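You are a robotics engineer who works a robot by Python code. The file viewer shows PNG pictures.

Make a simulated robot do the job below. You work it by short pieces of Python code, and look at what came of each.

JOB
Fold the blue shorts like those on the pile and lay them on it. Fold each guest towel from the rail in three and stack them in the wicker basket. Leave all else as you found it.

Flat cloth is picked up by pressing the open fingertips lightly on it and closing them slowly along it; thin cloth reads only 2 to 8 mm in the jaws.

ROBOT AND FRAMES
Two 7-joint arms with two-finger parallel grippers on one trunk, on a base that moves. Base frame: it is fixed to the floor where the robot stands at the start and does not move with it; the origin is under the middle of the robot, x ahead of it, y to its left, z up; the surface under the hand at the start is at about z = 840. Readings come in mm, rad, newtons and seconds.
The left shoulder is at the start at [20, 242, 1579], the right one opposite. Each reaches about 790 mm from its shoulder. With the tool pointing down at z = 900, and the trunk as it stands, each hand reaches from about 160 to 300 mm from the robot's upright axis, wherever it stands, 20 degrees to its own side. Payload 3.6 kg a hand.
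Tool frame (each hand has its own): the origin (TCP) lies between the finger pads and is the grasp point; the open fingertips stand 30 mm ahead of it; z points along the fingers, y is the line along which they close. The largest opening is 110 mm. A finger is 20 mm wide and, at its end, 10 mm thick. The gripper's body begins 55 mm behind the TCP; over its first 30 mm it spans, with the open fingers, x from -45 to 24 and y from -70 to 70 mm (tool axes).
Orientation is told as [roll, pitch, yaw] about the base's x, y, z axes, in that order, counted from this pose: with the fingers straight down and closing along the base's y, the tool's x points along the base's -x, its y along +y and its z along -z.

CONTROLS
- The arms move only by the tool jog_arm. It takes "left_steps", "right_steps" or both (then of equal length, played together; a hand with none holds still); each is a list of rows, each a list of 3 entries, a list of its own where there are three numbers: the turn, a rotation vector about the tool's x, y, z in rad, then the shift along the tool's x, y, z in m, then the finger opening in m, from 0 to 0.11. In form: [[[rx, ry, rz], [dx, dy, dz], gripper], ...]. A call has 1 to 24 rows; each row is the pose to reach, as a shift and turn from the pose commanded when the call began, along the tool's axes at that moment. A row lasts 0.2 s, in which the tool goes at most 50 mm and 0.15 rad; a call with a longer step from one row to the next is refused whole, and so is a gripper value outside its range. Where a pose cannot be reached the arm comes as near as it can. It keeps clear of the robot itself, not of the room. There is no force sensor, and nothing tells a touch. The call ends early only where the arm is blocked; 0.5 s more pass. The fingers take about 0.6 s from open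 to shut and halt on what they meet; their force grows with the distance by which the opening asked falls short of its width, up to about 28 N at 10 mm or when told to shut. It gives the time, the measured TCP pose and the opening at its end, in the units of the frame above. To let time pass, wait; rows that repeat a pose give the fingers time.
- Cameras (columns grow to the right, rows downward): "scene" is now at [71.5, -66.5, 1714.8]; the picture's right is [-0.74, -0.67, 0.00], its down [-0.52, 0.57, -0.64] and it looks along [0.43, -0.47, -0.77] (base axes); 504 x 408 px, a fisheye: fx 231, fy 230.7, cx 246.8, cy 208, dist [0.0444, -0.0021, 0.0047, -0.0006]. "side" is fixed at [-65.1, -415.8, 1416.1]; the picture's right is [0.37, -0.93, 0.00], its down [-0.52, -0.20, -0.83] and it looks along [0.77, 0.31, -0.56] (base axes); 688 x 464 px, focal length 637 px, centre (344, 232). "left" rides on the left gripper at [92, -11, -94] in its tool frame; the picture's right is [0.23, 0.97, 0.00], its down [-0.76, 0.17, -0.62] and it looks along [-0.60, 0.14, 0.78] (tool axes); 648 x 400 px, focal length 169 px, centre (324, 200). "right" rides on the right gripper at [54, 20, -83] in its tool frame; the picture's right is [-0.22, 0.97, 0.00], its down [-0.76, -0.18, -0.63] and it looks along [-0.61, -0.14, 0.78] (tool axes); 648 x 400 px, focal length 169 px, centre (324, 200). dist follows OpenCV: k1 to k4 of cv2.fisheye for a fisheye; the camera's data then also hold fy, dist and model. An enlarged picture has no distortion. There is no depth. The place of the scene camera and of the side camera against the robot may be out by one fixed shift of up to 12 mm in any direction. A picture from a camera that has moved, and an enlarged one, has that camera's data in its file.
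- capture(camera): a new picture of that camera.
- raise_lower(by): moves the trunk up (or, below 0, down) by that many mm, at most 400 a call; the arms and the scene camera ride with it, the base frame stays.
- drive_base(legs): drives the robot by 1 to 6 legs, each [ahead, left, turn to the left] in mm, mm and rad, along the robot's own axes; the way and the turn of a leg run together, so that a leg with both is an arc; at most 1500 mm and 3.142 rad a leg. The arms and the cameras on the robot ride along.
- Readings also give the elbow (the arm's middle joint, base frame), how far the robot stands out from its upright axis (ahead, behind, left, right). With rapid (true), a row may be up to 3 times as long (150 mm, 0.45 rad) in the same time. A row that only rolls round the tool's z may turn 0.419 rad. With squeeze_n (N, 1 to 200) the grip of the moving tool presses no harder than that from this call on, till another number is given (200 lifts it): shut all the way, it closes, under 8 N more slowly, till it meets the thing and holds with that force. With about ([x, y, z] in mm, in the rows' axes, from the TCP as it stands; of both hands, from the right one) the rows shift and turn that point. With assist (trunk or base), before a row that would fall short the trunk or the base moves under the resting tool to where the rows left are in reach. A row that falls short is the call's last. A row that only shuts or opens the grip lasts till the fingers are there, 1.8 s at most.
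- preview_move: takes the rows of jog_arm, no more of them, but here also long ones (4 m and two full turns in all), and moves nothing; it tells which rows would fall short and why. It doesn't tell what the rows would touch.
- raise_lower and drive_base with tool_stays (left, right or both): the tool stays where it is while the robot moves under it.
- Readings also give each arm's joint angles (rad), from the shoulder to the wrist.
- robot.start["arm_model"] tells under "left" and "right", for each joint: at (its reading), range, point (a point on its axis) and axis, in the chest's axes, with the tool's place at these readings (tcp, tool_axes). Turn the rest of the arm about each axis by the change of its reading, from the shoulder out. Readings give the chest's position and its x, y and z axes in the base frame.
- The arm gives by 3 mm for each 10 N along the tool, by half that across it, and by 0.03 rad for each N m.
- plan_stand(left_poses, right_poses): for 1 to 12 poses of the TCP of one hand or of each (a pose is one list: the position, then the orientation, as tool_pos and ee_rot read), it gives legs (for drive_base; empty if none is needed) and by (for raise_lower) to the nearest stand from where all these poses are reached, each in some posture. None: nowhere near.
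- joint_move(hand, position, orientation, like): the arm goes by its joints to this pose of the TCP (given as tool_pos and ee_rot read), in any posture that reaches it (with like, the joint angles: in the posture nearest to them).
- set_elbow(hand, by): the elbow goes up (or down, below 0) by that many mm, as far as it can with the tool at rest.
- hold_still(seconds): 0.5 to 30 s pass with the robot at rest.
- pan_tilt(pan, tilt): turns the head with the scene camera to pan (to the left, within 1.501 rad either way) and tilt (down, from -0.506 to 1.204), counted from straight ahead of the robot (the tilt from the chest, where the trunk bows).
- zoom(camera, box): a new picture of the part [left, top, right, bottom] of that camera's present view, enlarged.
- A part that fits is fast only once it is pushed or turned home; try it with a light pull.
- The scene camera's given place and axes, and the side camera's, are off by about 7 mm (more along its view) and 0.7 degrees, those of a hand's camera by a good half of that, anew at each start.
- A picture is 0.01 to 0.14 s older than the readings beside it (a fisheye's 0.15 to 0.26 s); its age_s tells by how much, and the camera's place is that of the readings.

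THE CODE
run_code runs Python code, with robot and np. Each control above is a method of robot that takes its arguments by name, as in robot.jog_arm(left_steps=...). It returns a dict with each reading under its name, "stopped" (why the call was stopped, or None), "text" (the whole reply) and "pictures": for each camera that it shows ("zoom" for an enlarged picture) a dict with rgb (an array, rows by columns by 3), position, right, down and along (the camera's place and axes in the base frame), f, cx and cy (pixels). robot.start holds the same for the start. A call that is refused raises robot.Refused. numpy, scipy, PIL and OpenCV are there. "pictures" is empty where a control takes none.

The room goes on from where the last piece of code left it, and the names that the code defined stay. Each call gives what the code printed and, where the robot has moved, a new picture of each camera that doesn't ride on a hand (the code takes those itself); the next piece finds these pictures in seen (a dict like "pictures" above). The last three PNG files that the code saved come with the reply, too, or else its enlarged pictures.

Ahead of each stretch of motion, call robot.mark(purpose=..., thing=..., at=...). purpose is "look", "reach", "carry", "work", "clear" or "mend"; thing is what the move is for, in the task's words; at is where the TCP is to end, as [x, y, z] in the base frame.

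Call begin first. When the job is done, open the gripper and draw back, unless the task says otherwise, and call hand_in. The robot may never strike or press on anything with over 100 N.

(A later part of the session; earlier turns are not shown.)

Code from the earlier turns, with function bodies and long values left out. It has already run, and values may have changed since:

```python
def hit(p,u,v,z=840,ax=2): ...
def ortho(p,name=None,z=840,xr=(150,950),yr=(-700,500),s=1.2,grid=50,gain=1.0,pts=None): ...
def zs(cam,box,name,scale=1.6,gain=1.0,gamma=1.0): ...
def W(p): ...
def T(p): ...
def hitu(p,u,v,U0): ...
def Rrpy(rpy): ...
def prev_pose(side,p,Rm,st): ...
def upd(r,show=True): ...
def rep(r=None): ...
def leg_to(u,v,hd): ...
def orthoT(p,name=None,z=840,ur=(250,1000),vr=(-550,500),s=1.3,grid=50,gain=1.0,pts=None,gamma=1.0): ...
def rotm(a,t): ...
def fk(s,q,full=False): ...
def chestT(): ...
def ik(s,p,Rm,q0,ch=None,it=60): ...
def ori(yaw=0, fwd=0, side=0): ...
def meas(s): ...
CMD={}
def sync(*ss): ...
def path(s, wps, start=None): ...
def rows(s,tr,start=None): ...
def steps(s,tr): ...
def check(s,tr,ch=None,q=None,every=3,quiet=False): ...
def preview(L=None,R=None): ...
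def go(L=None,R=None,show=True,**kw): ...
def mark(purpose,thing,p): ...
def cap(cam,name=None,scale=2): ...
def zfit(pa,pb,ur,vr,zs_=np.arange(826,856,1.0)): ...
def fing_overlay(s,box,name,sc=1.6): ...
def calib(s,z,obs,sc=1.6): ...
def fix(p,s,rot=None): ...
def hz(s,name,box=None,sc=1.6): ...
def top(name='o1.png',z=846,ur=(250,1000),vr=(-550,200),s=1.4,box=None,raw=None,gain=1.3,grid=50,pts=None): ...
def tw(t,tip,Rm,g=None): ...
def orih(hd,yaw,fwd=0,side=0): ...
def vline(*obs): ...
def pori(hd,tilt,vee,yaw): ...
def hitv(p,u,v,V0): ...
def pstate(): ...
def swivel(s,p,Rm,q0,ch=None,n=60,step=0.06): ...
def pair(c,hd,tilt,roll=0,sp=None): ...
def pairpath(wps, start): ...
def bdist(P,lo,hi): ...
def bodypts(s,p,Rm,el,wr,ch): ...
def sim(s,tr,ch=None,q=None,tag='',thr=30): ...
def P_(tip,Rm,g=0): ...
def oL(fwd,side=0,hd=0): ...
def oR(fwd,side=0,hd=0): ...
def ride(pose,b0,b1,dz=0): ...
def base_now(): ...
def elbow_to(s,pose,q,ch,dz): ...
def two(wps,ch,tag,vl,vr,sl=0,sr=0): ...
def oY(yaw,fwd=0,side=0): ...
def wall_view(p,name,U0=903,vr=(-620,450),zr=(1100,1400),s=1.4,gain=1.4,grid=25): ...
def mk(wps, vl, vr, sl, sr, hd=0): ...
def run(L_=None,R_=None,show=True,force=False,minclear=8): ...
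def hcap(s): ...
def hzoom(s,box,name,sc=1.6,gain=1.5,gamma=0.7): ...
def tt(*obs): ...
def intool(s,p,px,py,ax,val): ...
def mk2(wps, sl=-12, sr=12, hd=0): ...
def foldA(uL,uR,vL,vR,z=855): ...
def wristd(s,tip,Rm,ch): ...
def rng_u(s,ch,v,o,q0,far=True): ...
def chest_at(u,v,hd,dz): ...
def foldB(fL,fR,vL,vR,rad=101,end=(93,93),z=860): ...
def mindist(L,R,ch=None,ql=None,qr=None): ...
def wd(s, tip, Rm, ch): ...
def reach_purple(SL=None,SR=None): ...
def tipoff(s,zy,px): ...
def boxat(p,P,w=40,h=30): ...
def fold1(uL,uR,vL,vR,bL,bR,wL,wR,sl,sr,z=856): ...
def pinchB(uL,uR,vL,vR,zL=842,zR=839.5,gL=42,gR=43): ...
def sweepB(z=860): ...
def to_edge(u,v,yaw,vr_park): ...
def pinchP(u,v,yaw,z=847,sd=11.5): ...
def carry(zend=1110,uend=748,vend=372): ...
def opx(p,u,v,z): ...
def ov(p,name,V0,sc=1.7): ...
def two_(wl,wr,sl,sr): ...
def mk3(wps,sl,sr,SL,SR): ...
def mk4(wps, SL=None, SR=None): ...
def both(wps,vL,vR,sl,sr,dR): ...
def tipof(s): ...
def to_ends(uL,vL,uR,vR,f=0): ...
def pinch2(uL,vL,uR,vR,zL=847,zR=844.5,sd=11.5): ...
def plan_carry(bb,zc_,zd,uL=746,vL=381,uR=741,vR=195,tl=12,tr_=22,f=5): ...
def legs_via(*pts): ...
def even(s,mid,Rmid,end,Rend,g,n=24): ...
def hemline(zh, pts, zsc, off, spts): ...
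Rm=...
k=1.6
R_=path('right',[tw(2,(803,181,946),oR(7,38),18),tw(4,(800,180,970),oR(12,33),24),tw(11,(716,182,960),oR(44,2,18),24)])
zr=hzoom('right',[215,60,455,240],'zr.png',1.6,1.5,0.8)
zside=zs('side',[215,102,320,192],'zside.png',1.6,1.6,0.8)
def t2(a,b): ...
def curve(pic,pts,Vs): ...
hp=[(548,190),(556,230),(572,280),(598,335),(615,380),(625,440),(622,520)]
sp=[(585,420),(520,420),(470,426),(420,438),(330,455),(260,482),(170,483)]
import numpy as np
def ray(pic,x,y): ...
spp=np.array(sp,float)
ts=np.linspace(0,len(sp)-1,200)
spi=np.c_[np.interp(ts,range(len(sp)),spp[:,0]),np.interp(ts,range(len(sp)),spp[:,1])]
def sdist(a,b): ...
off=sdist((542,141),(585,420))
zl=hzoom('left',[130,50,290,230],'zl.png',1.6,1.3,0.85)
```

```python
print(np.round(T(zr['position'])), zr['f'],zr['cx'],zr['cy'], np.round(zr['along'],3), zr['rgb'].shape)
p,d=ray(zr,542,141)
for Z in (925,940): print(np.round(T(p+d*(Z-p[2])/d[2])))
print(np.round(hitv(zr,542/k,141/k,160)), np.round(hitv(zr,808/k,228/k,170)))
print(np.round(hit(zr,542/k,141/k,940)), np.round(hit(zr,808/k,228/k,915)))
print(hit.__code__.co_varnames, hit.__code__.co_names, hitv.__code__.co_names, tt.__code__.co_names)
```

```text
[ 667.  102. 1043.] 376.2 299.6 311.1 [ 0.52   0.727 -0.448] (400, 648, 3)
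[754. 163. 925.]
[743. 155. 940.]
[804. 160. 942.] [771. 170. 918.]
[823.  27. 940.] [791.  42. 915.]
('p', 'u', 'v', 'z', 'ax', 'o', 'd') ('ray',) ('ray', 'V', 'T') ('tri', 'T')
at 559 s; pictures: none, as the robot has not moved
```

```python
def ray(pic,x,y):
    d=np.array(pic['along'])+np.array(pic['right'])*(x-pic['cx'])/pic['f']+np.array(pic['down'])*(y-pic['cy'])/pic['f']
    return np.array(pic['position'],float),d/np.linalg.norm(d)
print('check (730.7,148.2,955.3):',t2((542,141),(585,420)))
for a in [(542,141)]+hp:
    print(a,[np.round(T(hit(zr,a[0]/k,a[1]/k,Z))).tolist() for Z in (925,932,940)])
print('inner flap pts')
for a in [(575,165),(600,195),(620,260),(660,260),(720,230),(800,235),(780,310)]:
    print(a,[np.round(T(hit(zr,a[0]/k,a[1]/k,Z))).tolist() for Z in (915,922,930)])
print('left cam edge')
for a in [(5,245),(150,228),(300,200),(420,183),(550,176),(700,190),(950,258)]:
    print(a,[np.round(T(hit(zl,a[0]/k,a[1]/k,Z))).tolist() for Z in (915,925,935)])
print('side edge')
for a in sp:
    print(a,[np.round(T(hit(zside,a[0]/k,a[1]/k,Z))).tolist() for Z in (925,932,940)])
# where do the fingertips project?
def proj(pic,pT):
    q=W(np.array(pT,float))-np.array(pic['position']); z=q@np.array(pic['along'])
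    return np.array([pic['cx']+pic['f']*(q@np.array(pic['right']))/z, pic['cy']+pic['f']*(q@np.array(pic['down']))/z])*k
Rm=oR(44,2,18); tp=tipof('right')
for sy in (-1,1):
    for sx in (1,-1):
        P=tp+Rm[:,1]*sy*11.8+Rm[:,0]*sx*10
        print(sy,sx,P.round(),proj(zr,P).round(),proj(zside,P).round())
```

```text
check (730.7,148.2,955.3): (array([730.7, 148.2, 955.3]), [1.7, 1.7])
(542, 141) [[754.0, 163.0, 925.0], [749.0, 159.0, 932.0], [743.0, 155.0, 940.0]]
(548, 190) [[751.0, 173.0, 925.0], [746.0, 168.0, 932.0], [741.0, 164.0, 940.0]]
(556, 230) [[748.0, 181.0, 925.0], [743.0, 176.0, 932.0], [737.0, 171.0, 940.0]]
(572, 280) [[741.0, 192.0, 925.0], [736.0, 187.0, 932.0], [731.0, 180.0, 940.0]]
(598, 335) [[730.0, 204.0, 925.0], [726.0, 198.0, 932.0], [722.0, 191.0, 940.0]]
(615, 380) [[722.0, 214.0, 925.0], [719.0, 208.0, 932.0], [715.0, 200.0, 940.0]]
(625, 440) [[714.0, 233.0, 925.0], [712.0, 225.0, 932.0], [708.0, 216.0, 940.0]]
(622, 520) [[707.0, 267.0, 925.0], [705.0, 257.0, 932.0], [702.0, 246.0, 940.0]]
inner flap pts
(575, 165) [[751.0, 170.0, 915.0], [747.0, 166.0, 922.0], [741.0, 162.0, 930.0]]
(600, 195) [[743.0, 174.0, 915.0], [739.0, 170.0, 922.0], [734.0, 166.0, 930.0]]
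(620, 260) [[734.0, 188.0, 915.0], [730.0, 183.0, 922.0], [726.0, 178.0, 930.0]]
(660, 260) [[723.0, 183.0, 915.0], [720.0, 179.0, 922.0], [717.0, 174.0, 930.0]]
(720, 230) [[712.0, 171.0, 915.0], [709.0, 167.0, 922.0], [706.0, 163.0, 930.0]]
(800, 235) [[696.0, 166.0, 915.0], [694.0, 162.0, 922.0], [692.0, 158.0, 930.0]]
(780, 310) [[693.0, 182.0, 915.0], [692.0, 178.0, 922.0], [690.0, 173.0, 930.0]]
left cam edge
(5, 245) [[754.0, 155.0, 915.0], [748.0, 164.0, 925.0], [743.0, 174.0, 935.0]]
(150, 228) [[743.0, 188.0, 915.0], [738.0, 196.0, 925.0], [733.0, 204.0, 935.0]]
(300, 200) [[729.0, 225.0, 915.0], [725.0, 231.0, 925.0], [721.0, 236.0, 935.0]]
(420, 183) [[719.0, 254.0, 915.0], [715.0, 258.0, 925.0], [712.0, 263.0, 935.0]]
(550, 176) [[711.0, 286.0, 915.0], [707.0, 288.0, 925.0], [704.0, 291.0, 935.0]]
(700, 190) [[706.0, 324.0, 915.0], [703.0, 325.0, 925.0], [700.0, 326.0, 935.0]]
(950, 258) [[711.0, 402.0, 915.0], [708.0, 399.0, 925.0], [705.0, 396.0, 935.0]]
side edge
(585, 420) [[777.0, 187.0, 925.0], [766.0, 178.0, 932.0], [753.0, 168.0, 940.0]]
(520, 420) [[770.0, 198.0, 925.0], [759.0, 190.0, 932.0], [747.0, 179.0, 940.0]]
(470, 426) [[763.0, 206.0, 925.0], [752.0, 197.0, 932.0], [740.0, 186.0, 940.0]]
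(420, 438) [[753.0, 211.0, 925.0], [742.0, 202.0, 932.0], [730.0, 192.0, 940.0]]
(330, 455) [[738.0, 222.0, 925.0], [727.0, 213.0, 932.0], [715.0, 202.0, 940.0]]
(260, 482) [[721.0, 227.0, 925.0], [711.0, 217.0, 932.0], [699.0, 207.0, 940.0]]
(170, 483) [[711.0, 242.0, 925.0], [701.0, 232.0, 932.0], [690.0, 222.0, 940.0]]
Traceback (most recent call last):
  File "code267", line 20, in <module>
    Rm=oR(44,2,18); tp=tipof('right')
  File "code61", line 33, in oR
    def oR(fwd,side=0,hd=0): return rotm(Z,np.radians(hd))@rotm(np.array([0,-1.,0]),np.radians(fwd))@rotm(np.array([1.,0,0]),np.radians(side))@rotm(Z,np.radians(90))@R0
                                    ~~~~^^^^^^^^^^^^^^^^^^
  File "code13", line 4, in rotm
    K=np.array([[0,-a[2],a[1]],[a[2],0,-a[0]],[-a[1],a[0],0]]); return np.eye(3)+np.sin(t)*K+(1-np.cos(t))*K@K
                    ~^^^
TypeError: 'int' object is not subscriptable
at 559 s; pictures: none, as the robot has not moved
```

```python
Z=np.array([0,0,1.])
import types
sus={'proj','curve','sdist','sp','hp','off','ts','spp','spi','ds','p','d','a','i','l','x','y','nm','fn','t2','Z','ray'}
def names(c):
    s=set(c.co_names)
    for cc in c.co_consts:
        if isinstance(cc,types.CodeType): s|=names(cc)
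    return s
for n,f in list(globals().items()):
    if isinstance(f,types.FunctionType) and f.__code__.co_filename.startswith('code'):
        s=names(f.__code__)&sus
        if s: print(n,s,end='; ')
print()
def projT(pic,pT):
    q=W(np.array(pT,float))-np.array(pic['position']); z=q@np.array(pic['along'])
    return np.array([pic['cx']+pic['f']*(q@np.array(pic['right']))/z, pic['cy']+pic['f']*(q@np.array(pic['down']))/z])*k
Rm_=oR(44,2,18); tp_=tipof('right'); print(np.round(Rm_,3),tp_)
for sy_ in (-1,1):
    for sx_ in (1,-1):
        P_=tp_+Rm_[:,1]*sy_*11.8+Rm_[:,0]*sx_*10
        print(sy_,sx_,P_.round(),projT(zr,P_).round(),projT(zside,P_).round())
```

```text
hit {'ray'}; tri {'ray'}; ortho {'proj'}; hitu {'ray'}; chest_at {'Z'}; ori {'Z'}; o {'Z'}; fing_overlay {'proj'}; calib {'proj', 'x'}; top {'proj'}; orih {'Z'}; vline {'ray'}; pori {'Z'}; pair {'Z'}; hitv {'ray'}; oL {'Z'}; oR {'Z'}; ride {'Z'}; intool {'ray'}; tipoff {'proj'}; boxat {'proj'}; opx {'proj'}; ov {'proj'}; sdist {'ray'}; 
[[ 0.332 -0.684  0.649]
 [-0.943 -0.222  0.248]
 [-0.025 -0.695 -0.719]] [716. 182. 960.]
-1 1 [727. 175. 968.] [505. 326.] [467. 334.]
-1 -1 [721. 194. 968.] [523. 413.] [369. 322.]
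1 1 [711. 170. 952.] [628. 300.] [444. 449.]
1 -1 [705. 189. 952.] [634. 392.] [345. 437.]
at 559 s; pictures: none, as the robot has not moved
```

```python
def proj(pic,P):
    P=np.asarray(P,float); q=P-np.array(pic['position']); z=q@np.array(pic['along'])
    return np.stack([pic['cx']+pic['f']*(q@np.array(pic['right']))/z, pic['cy']+pic['f']*(q@np.array(pic['down']))/z],-1)
mark('mend','red guest towel',(760,184,927))
R_=path('right',[tw(2,(730,182,941),oR(46,0,18),24),tw(4,(744,182,928),oR(47,0,18),24)])
run(None,R_,show=True)
zr=hzoom('right',[265,100,425,240],'zr.png',1.6,1.5,0.8)
zside=zs('side',[225,122,300,182],'zside.png',1.6,1.6,0.8)
```

```text
r err 0 lim 0.41 (2, 4) elb end [ 552. -138. 1175.] vmax -138.0 q [ 1.99  0.01 -1.98  1.45  1.29 -1.26  0.4 ] {'bn': (3, 'body', 4), 'br': (4, 'body', 4), 'pile': (28, 'body', 4)}
t 560.2 base [118.5   4.9] 10.5 chest [ 190.9   17.6 1125.7] pitch 12.0 out [720.0, 320.0, 380.0, 300.0]
  left [ 745.9  374.9 1034.4] z [ 0.08  0.19 -0.98] y [-0.02  0.98  0.19] open 43.6 elbow [ 442.   377.7 1210.1] q [ 2.11  0.3  -2.02  0.78  2.41 -1.84  0.83]
  right [722.7 175.4 949.1] z [ 0.7   0.22 -0.68] y [-0.65 -0.21 -0.73] open 23.6 elbow [ 549.5 -135.7 1180.1] q [ 2.01 -0.   -2.    1.45  1.31 -1.24  0.41]
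at 560 s; pictures: scene, side, zr.png, zside.png
```

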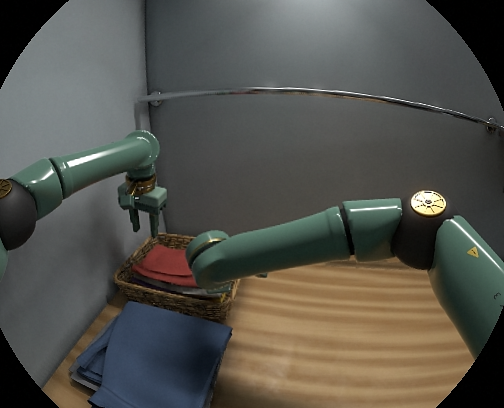

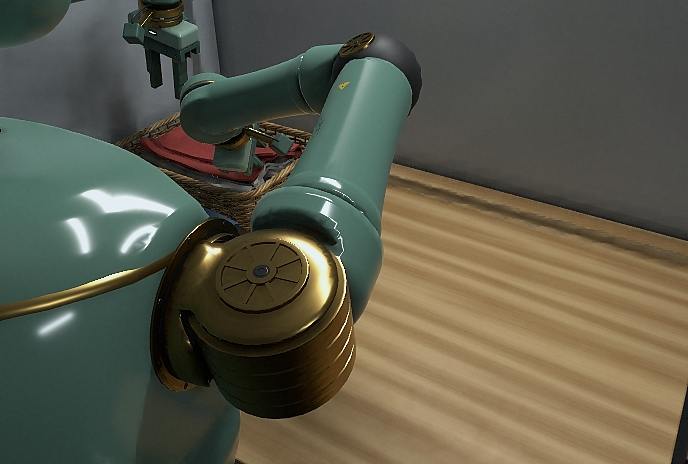

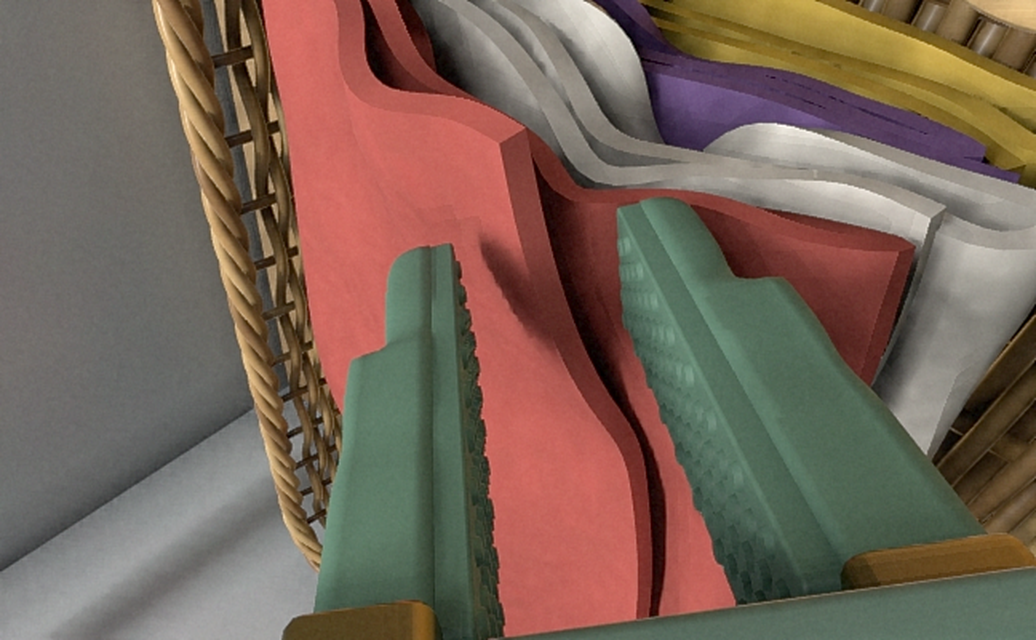

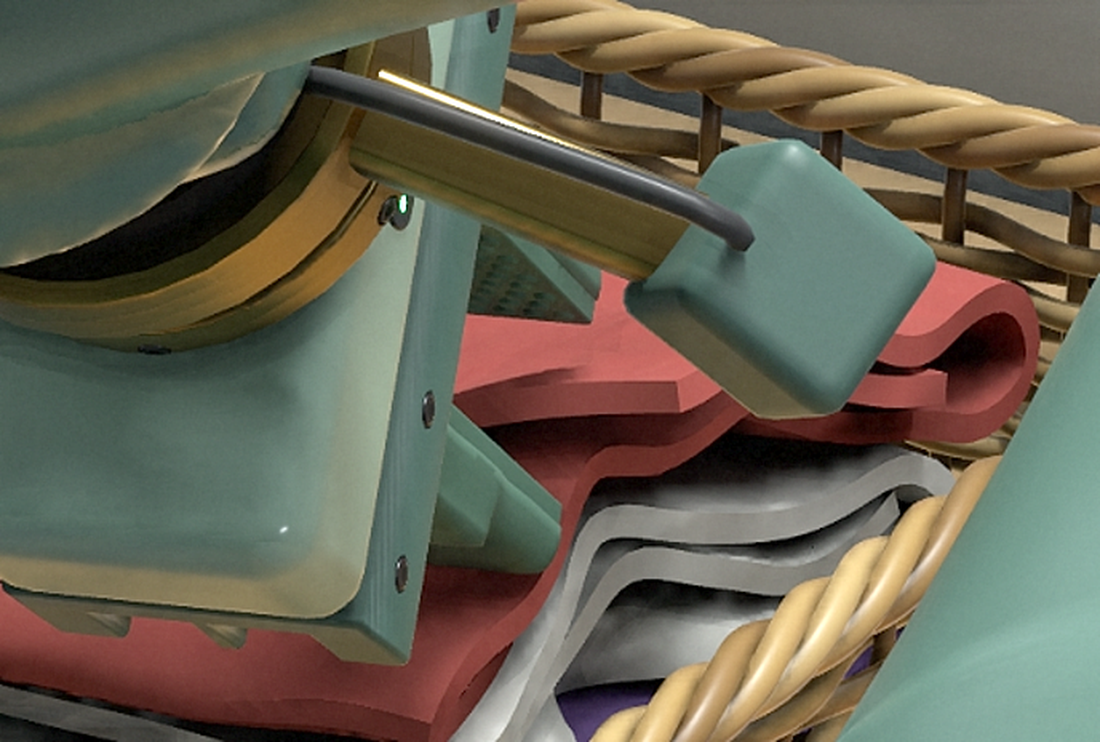

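```python
R_=path('right',[tw(3,(759,186,928),oR(47,0,18),22)])
run(None,R_,show=True)
zr=hzoom('right',[265,100,425,240],'zr.png',1.6,1.5,0.8)
zside=zs('side',[235,122,300,182],'zside.png',1.6,1.6,0.8)
```

```text
r err 0 lim 0.39 (2, 3) elb end [ 550. -131. 1174.] vmax -131.0 q [ 1.99 -0.01 -2.    1.38  1.3  -1.2   0.34] {'bn': (3, 'body', 1), 'br': (3, 'body', 1)}
t 561.6 base [118.5   4.9] 10.5 chest [ 190.8   17.5 1125.7] pitch 12.0 out [720.0, 320.0, 380.0, 300.0]
  left [ 745.8  374.7 1034.5] z [ 0.08  0.19 -0.98] y [-0.02  0.98  0.19] open 43.6 elbow [ 442.   377.7 1210.1] q [ 2.11  0.3  -2.02  0.78  2.41 -1.84  0.83]
  right [736.7 179.5 949.2] z [ 0.69  0.22 -0.68] y [-0.65 -0.21 -0.73] open 22.3 elbow [ 550.  -131.5 1173.9] q [ 1.99 -0.01 -1.99  1.38  1.31 -1.21  0.34]
at 562 s; pictures: scene, side, zr.png, zside.png
```

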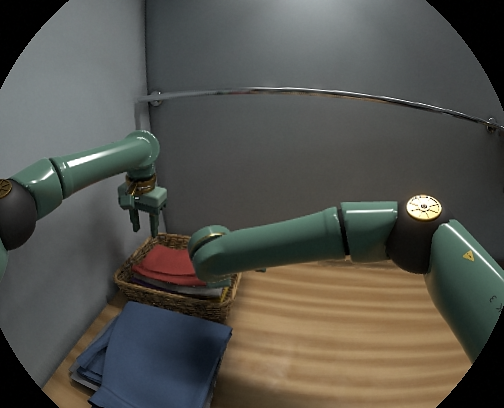

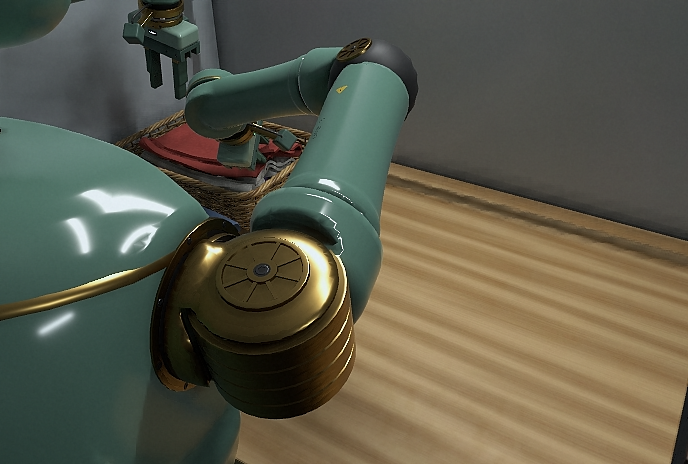

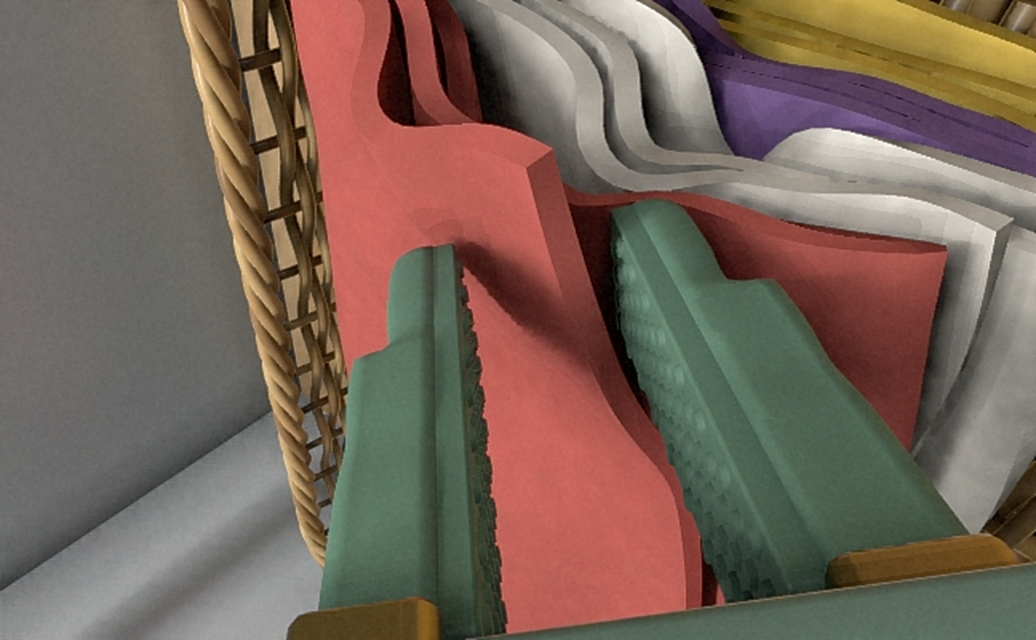

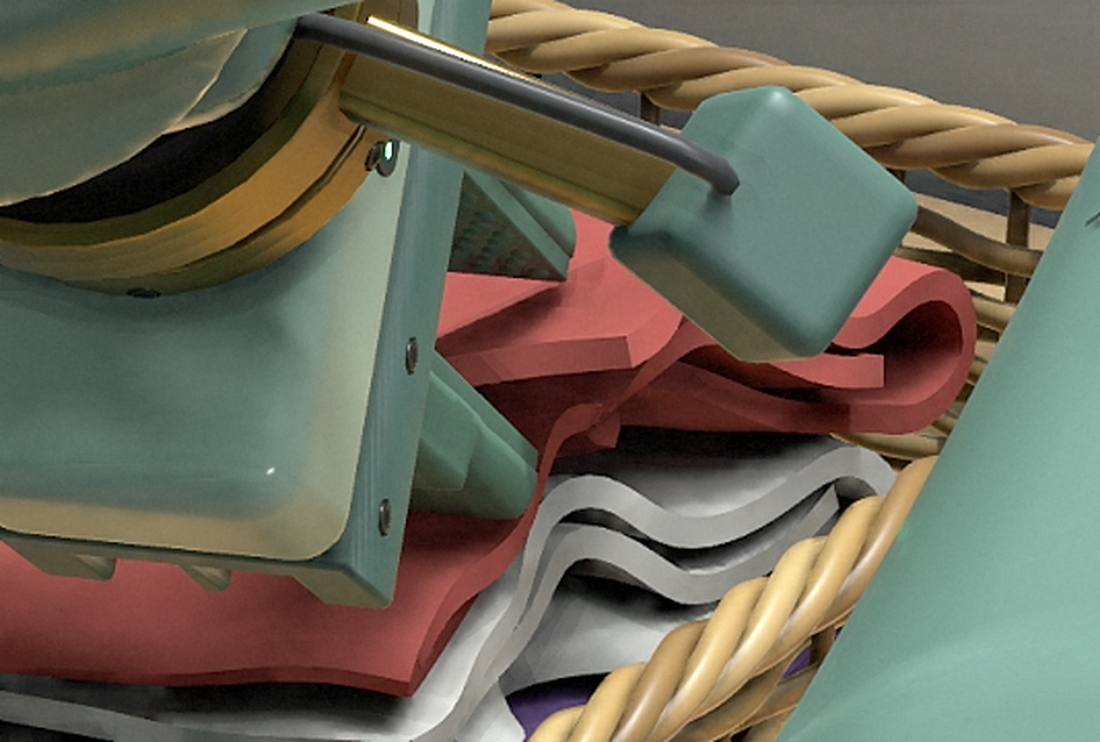

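```python
R_=path('right',[tw(4,(761,187,929),oR(47,0,18),0),tw(6,(761,187,929),oR(47,0,18),0),tw(8,(752,187,938),oR(45,0,18),0)])
run(None,R_,show=True)
zr=hzoom('right',[245,80,445,240],'zr.png',1.6,1.5,0.8)
zside=zs('side',[235,112,305,182],'zside.png',1.6,1.6,0.8)
```

```text
r err 0 lim 0.39 (2, 4) elb end [ 548. -131. 1182.] vmax -131.0 q [ 2.01 -0.01 -1.98  1.38  1.38 -1.22  0.3 ] {'bn': (3, 'body', 1), 'br': (3, 'body', 1)}
t 569.1 base [118.5   4.9] 10.5 chest [ 191.    17.6 1125.7] pitch 12.0 out [720.0, 320.0, 380.0, 300.0]
  left [ 745.9  374.9 1034.3] z [ 0.08  0.19 -0.98] y [-0.02  0.98  0.19] open 43.6 elbow [ 442.   377.7 1210.1] q [ 2.11  0.3  -2.02  0.78  2.41 -1.84  0.83]
  right [730.7 180.8 959.7] z [ 0.67  0.22 -0.71] y [-0.67 -0.22 -0.71] open 2.9 elbow [ 547.9 -130.8 1182. ] q [ 2.01 -0.02 -1.97  1.38  1.38 -1.24  0.31]
at 569 s; pictures: scene, side, zr.png, zside.png
```

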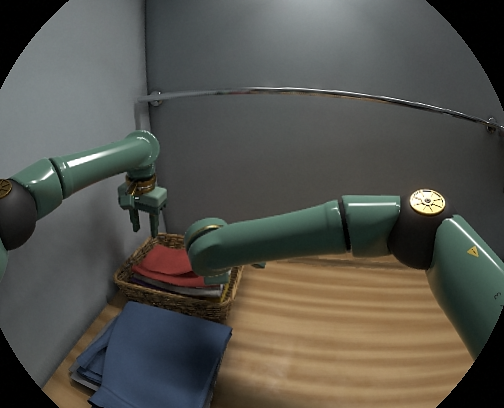

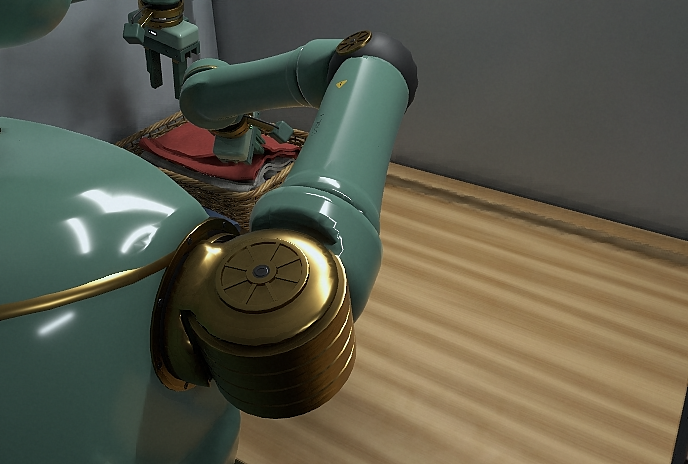

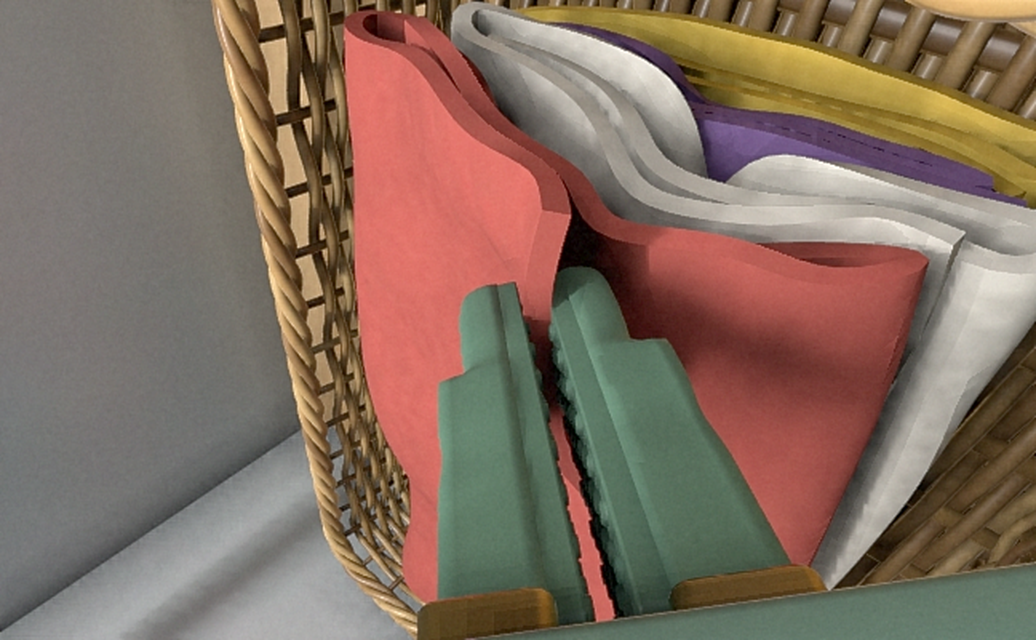

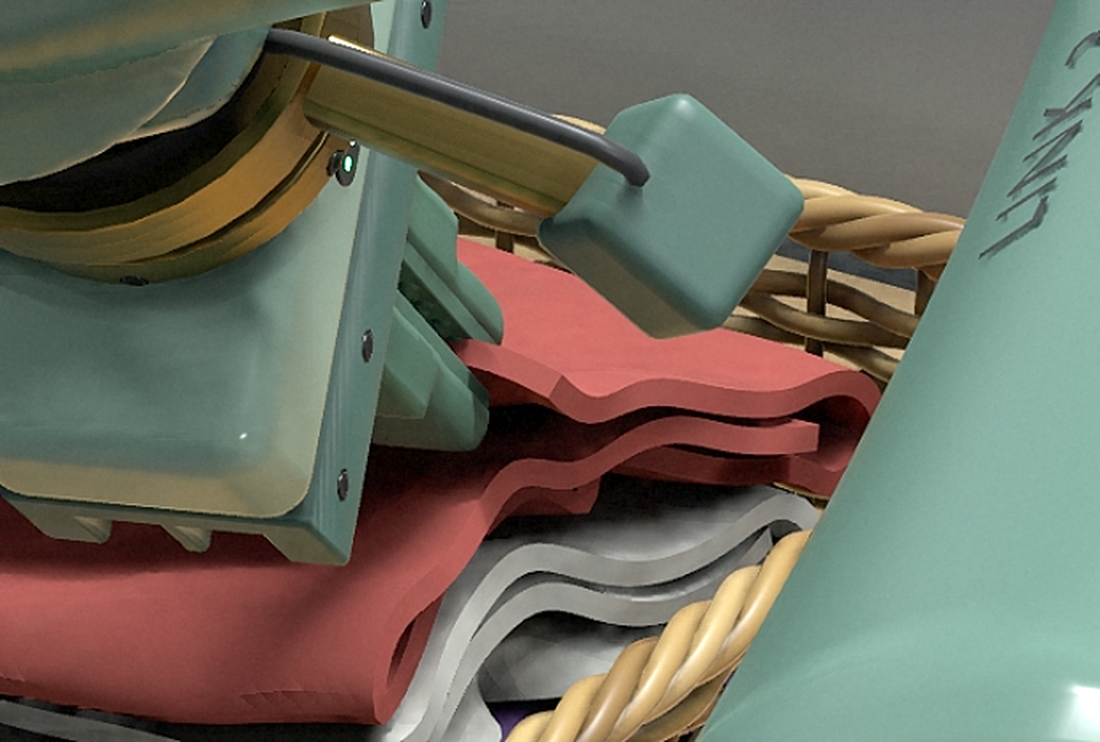

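```python
mark('mend','red guest towel',(722,190,934))
R_=path('right',[tw(3,(735,189,939),oR(39,0,16),0),tw(5,(722,190,934),oR(35,0,14),0)])
run(None,R_,show=True)
zr=hzoom('right',[225,70,445,240],'zr.png',1.6,1.5,0.8)
zside=zs('side',[225,112,310,192],'zside.png',1.6,1.6,0.8)
```

```text
r err 0 lim 0.33 (2, 5) elb end [ 542. -115. 1187.] vmax -115.0 q [ 2.03 -0.07 -1.93  1.31  1.66 -1.34  0.26] {'bn': (20, 'body', 1), 'br': (20, 'body', 1)}
t 570.7 base [118.5   4.9] 10.5 chest [ 190.9   17.7 1125.7] pitch 12.0 out [720.0, 320.0, 380.0, 300.0]
  left [ 745.9  374.9 1034.4] z [ 0.08  0.19 -0.98] y [-0.02  0.98  0.19] open 43.6 elbow [ 442.   377.7 1210.1] q [ 2.11  0.3  -2.02  0.78  2.41 -1.84  0.83]
  right [704.4 186.4 959.6] z [ 0.56  0.14 -0.82] y [-0.8  -0.2  -0.57] open 2.9 elbow [ 542.5 -115.5 1186.2] q [ 2.02 -0.07 -1.92  1.31  1.66 -1.35  0.26]
at 571 s; pictures: scene, side, zr.png, zside.png
```

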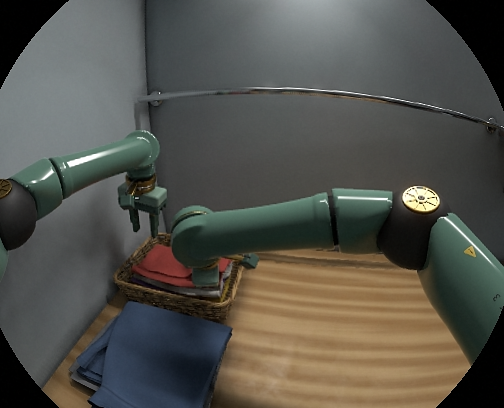

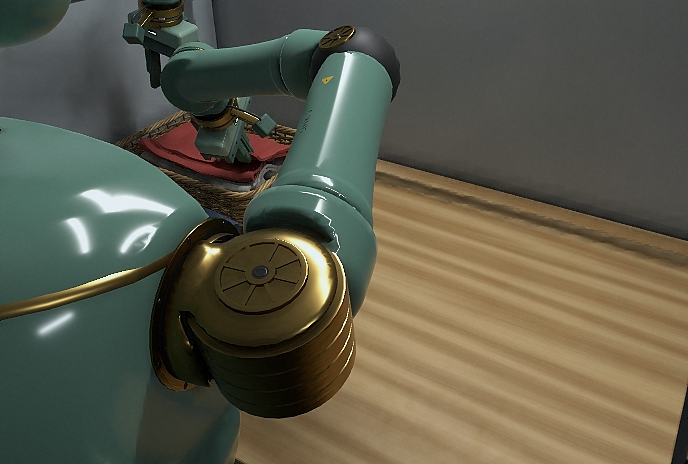

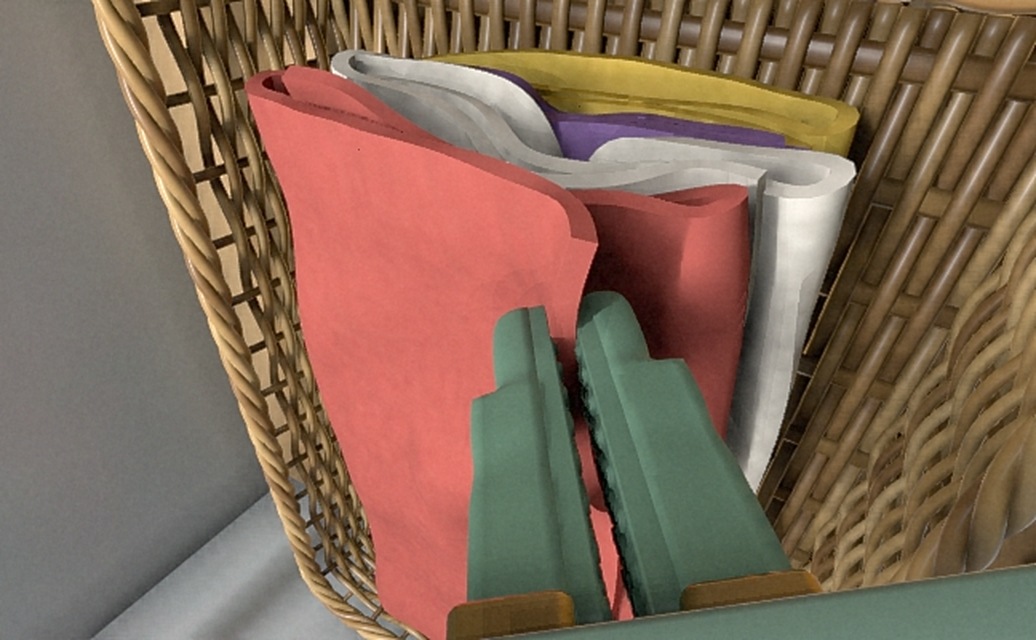

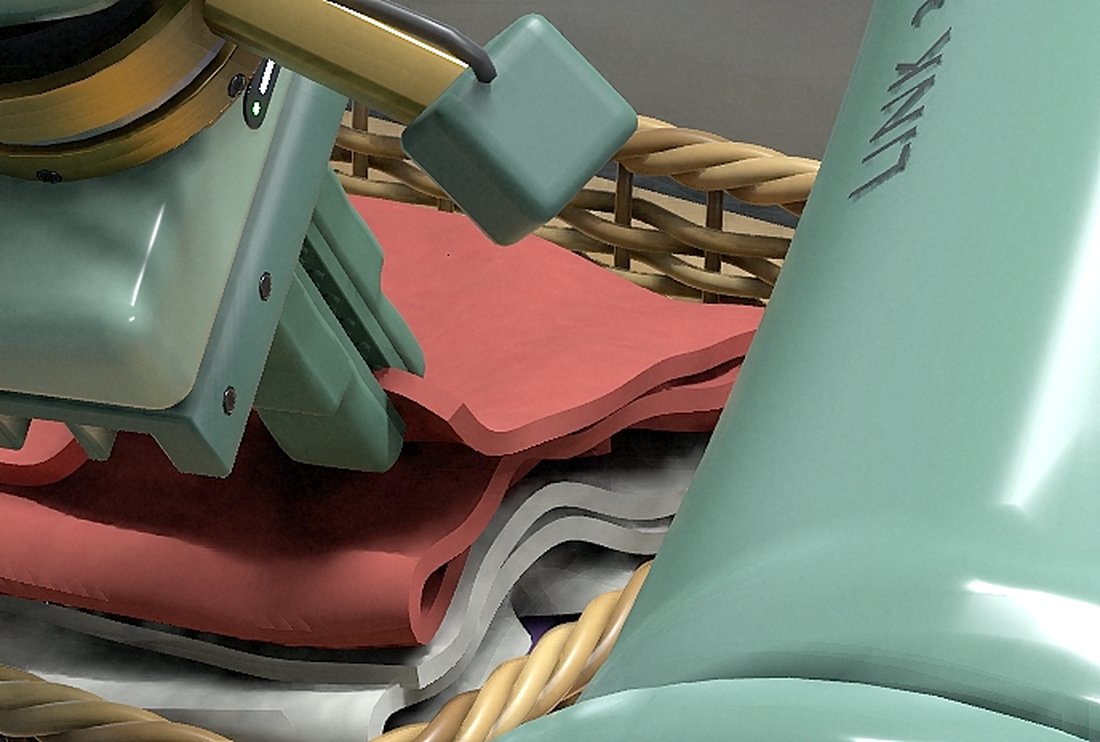

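```python
mark('clear','red guest towel',(640,40,1030))
R_=path('right',[tw(2,(718,190,934),oR(35,0,14),16),tw(4,(698,186,950),oR(35,0,14),24),tw(6,(676,160,995),oR(32,3,12),36),tw(10,(640,40,1030),oR(25,10,6),60)])
run(None,R_,show=True)
zside=zs('side',[115,95,315,220],'zside.png',1.6,1.4,0.85)
zsc=zs('scene',[105,205,265,335],'zsc.png',1.8,1.3,0.85)
zr=hzoom('right',[160,90,420,270],'zr.png',1.6,1.4,0.8)
```

```text
r err 0 lim 0.34 (2, 1) elb end [ 523. -293. 1262.] vmax -116.0 q [ 2.31  0.5  -1.83  1.97  1.97 -1.42  0.37] {}
t 573.1 base [118.5   4.9] 10.5 chest [ 190.9   17.5 1125.8] pitch 12.0 out [720.0, 320.0, 380.0, 430.0]
  left [ 745.9  374.8 1034.3] z [ 0.08  0.19 -0.98] y [-0.02  0.98  0.19] open 43.6 elbow [ 442.   377.7 1210.1] q [ 2.11  0.3  -2.02  0.78  2.41 -1.84  0.83]
  right [ 627.    33.3 1057.6] z [ 0.39  0.22 -0.89] y [-0.9  -0.1  -0.42] open 60.1 elbow [ 523.7 -295.1 1258.9] q [ 2.3   0.5  -1.81  1.98  1.98 -1.44  0.37]
at 573 s; pictures: scene, side, zside.png, zsc.png, zr.png
```

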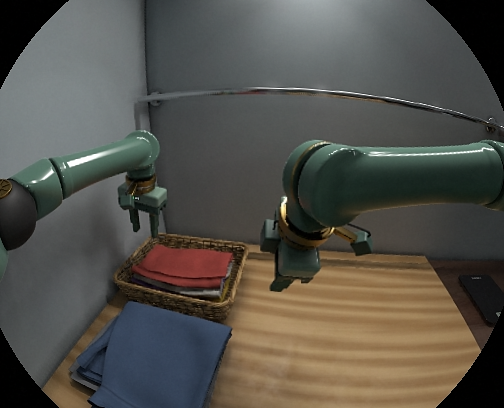

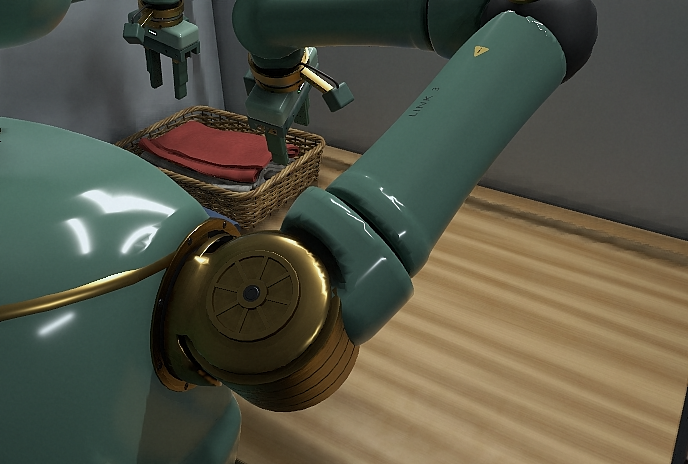

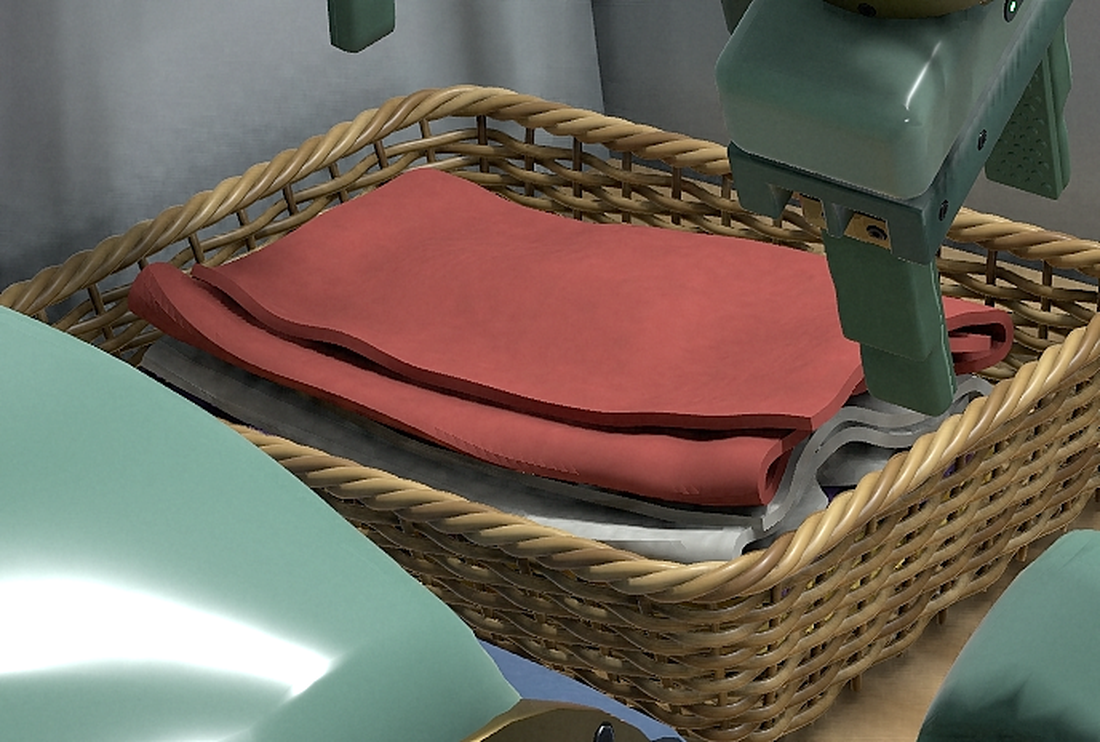

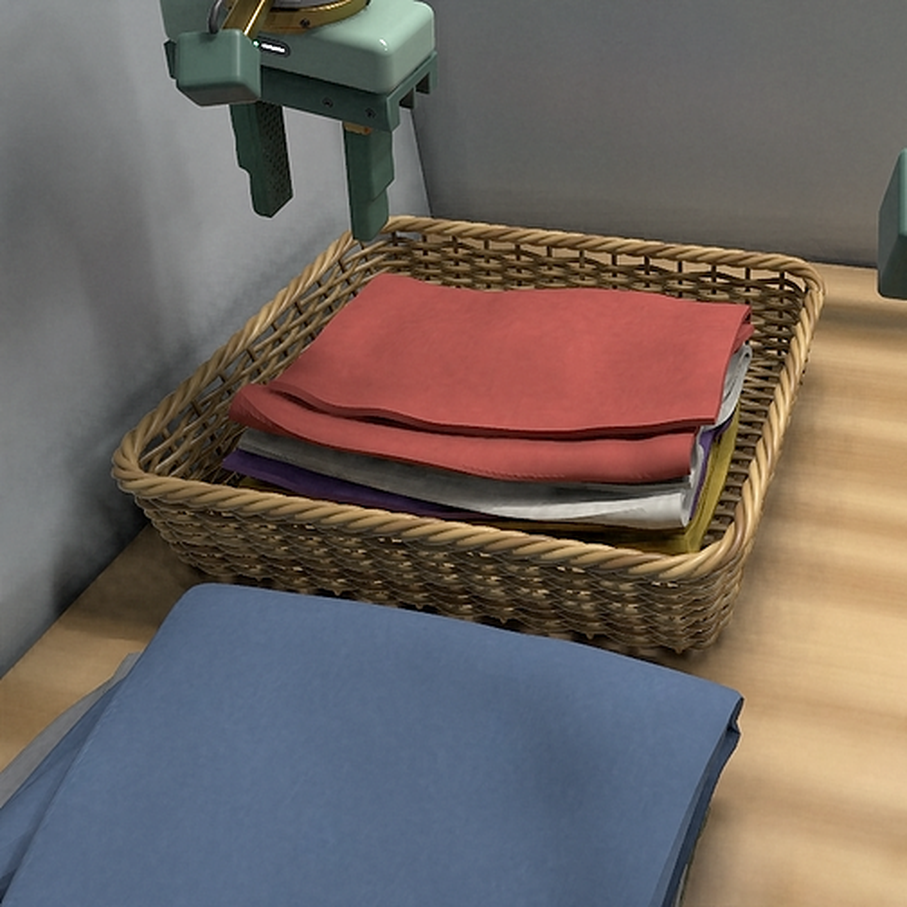

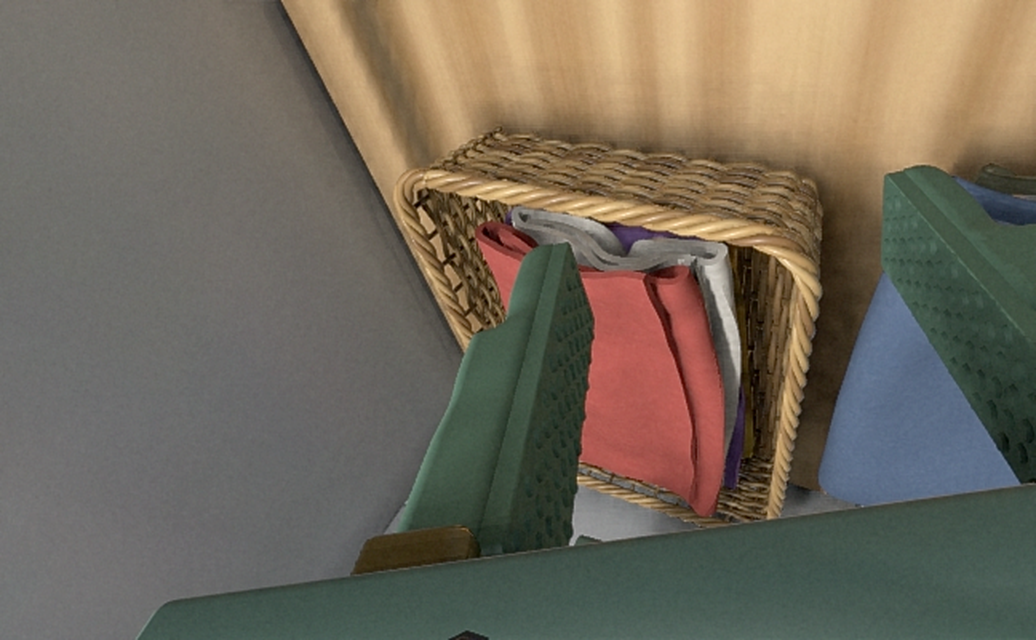

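```python
lg=leg_to(0,-70,2)
print(lg)
mark('clear','guest towels in the wicker basket',(680,210,1035))
r=robot.drive_base(legs=[list(map(float,lg))] if np.ndim(lg)==1 else lg)
print(r['stopped'])
upd(r); sync(); rep()
zside=zs('side',[60,80,360,330],'zside.png',1.6,1.3,0.85)
zsc=zs('scene',[60,180,280,380],'zsc.png',1.8,1.2,0.9)
```

```text
[-126.05717445730679, -61.65370075709166, -0.14802702927357753]
None
t 575.0 base [ -0.9 -69. ] 1.5 chest [  75.4  -69.6 1125.7] pitch 12.0 out [720.0, 310.0, 390.0, 430.0]
  left [ 678.7  197.9 1034.4] z [ 0.11  0.17 -0.98] y [0.13 0.97 0.19] open 43.6 elbow [ 379.2  248.7 1210.1] q [ 2.11  0.3  -2.02  0.78  2.41 -1.84  0.83]
  right [ 509.1 -120.9 1057.4] z [ 0.42  0.15 -0.89] y [-0.91  0.04 -0.42] open 60.1 elbow [ 356.2 -428.2 1258.9] q [ 2.3   0.5  -1.82  1.97  1.98 -1.44  0.37]
t 575.0 base [ -0.9 -69. ] 1.5 chest [  75.4  -69.6 1125.7] pitch 12.0 out [720.0, 310.0, 390.0, 430.0]
  left [ 678.7  197.9 1034.4] z [ 0.11  0.17 -0.98] y [0.13 0.97 0.19] open 43.6 elbow [ 379.2  248.7 1210.1] q [ 2.11  0.3  -2.02  0.78  2.41 -1.84  0.83]
  right [ 509.1 -120.9 1057.4] z [ 0.42  0.15 -0.89] y [-0.91  0.04 -0.42] open 60.1 elbow [ 356.2 -428.2 1258.9] q [ 2.3   0.5  -1.82  1.97  1.98 -1.44  0.37]
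at 575 s; pictures: scene, side, zside.png, zsc.png
```

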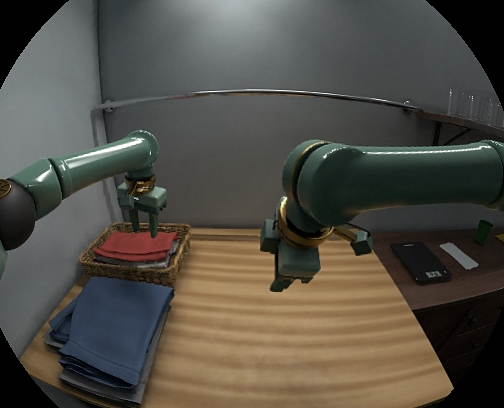

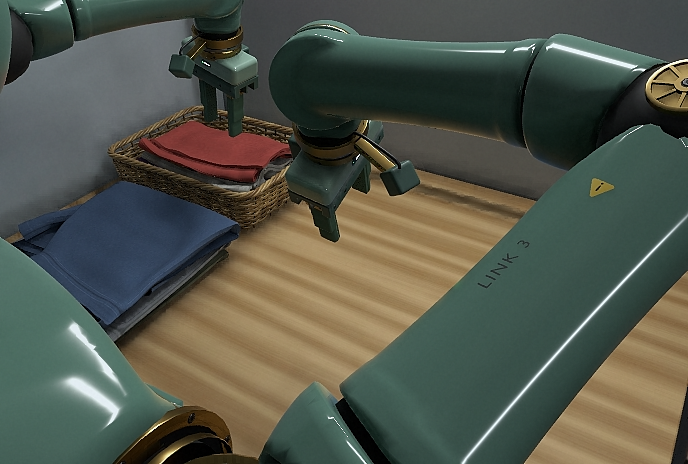

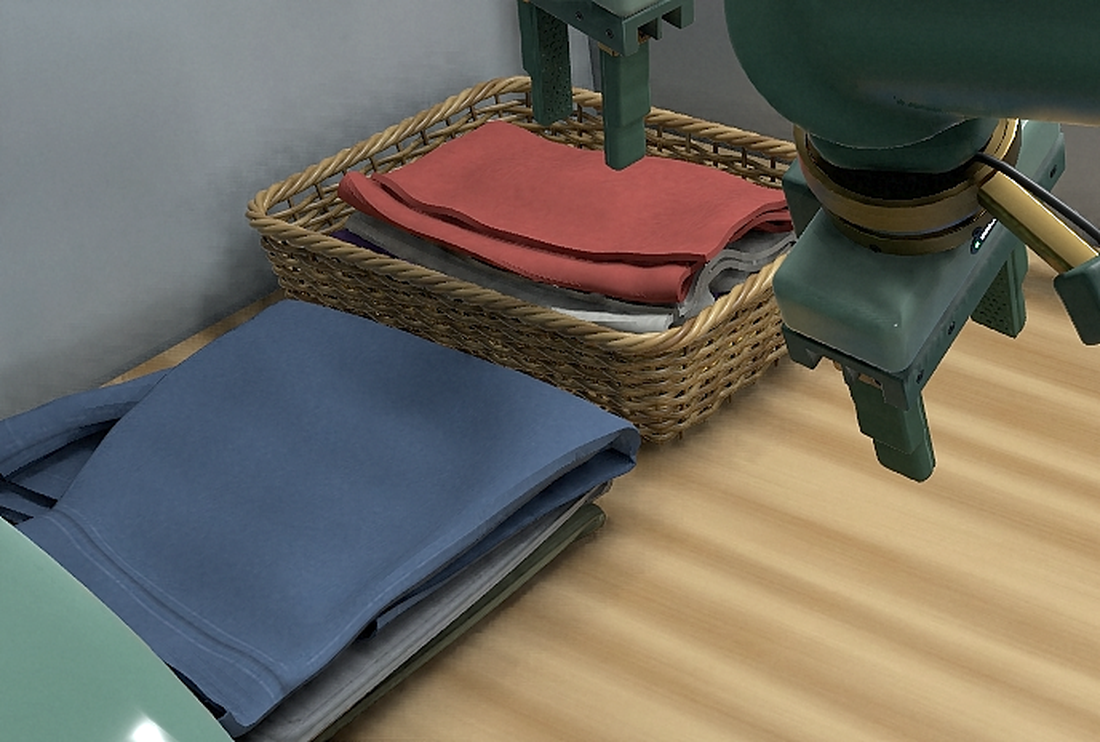

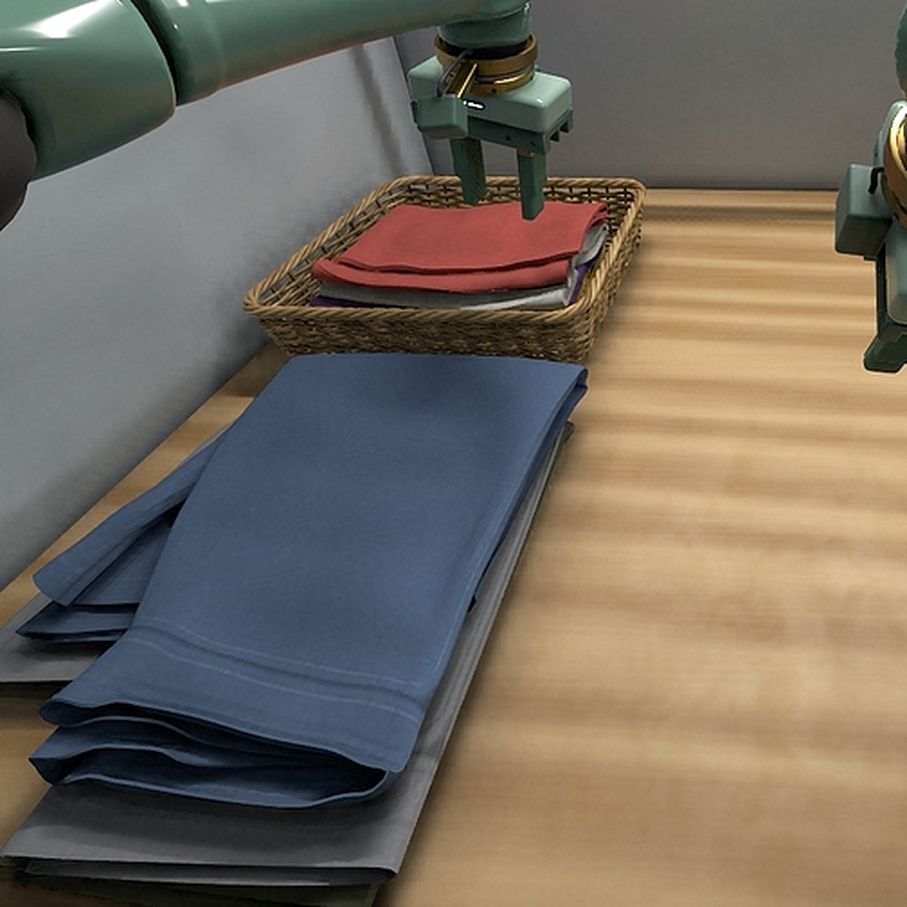

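```python
print(CMD['left'][2],CMD['right'][2])
CMD['left'][2]=44; CMD['right'][2]=60
print(tipof('left'))
mark('clear','guest towels in the wicker basket',(585,170,1075))
L_=path('left',[tw(5,(585,170,1075),ori(-9,12,8),60)])
_=sim('left',L_)
```

```text
44.0 60.0
[ 682.09778184  203.13794792 1005.05129449]
   l err 0 lim 0.43 (5, 5) elb end [ 315.  322. 1279.] vmax 322.0 q [ 2.43  0.56 -2.03  1.48  2.43 -1.81  1.21] {}
at 575 s; pictures: none, as the robot has not moved
```

```python
run(L_,None,show=True)
zsc=zs('scene',[10,200,210,408],'zsc.png',1.8,1.2,0.9)
zl=hzoom('left',[170,40,520,330],'zl.png',1.6,1.3,0.85)
zside=zs('side',[0,90,320,350],'zside.png',1.6,1.3,0.85)
```

```text
l err 0 lim 0.43 (5, 5) elb end [ 315.  322. 1279.] vmax 322.0 q [ 2.43  0.56 -2.03  1.48  2.43 -1.81  1.21] {}
t 577.1 base [ -0.8 -69. ] 1.5 chest [  75.7  -69.4 1125.6] pitch 12.0 out [620.0, 310.0, 460.0, 430.0]
  left [ 578.1  165.1 1104.3] z [ 0.2   0.14 -0.97] y [0.13 0.98 0.17] open 59.7 elbow [ 314.7  320.9 1279.8] q [ 2.43  0.55 -2.03  1.48  2.44 -1.82  1.21]
  right [ 509.2 -120.7 1057.4] z [ 0.42  0.15 -0.89] y [-0.91  0.04 -0.42] open 60.1 elbow [ 356.2 -428.2 1258.9] q [ 2.3   0.5  -1.82  1.97  1.98 -1.44  0.37]
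at 577 s; pictures: scene, side, zsc.png, zl.png, zside.png
```

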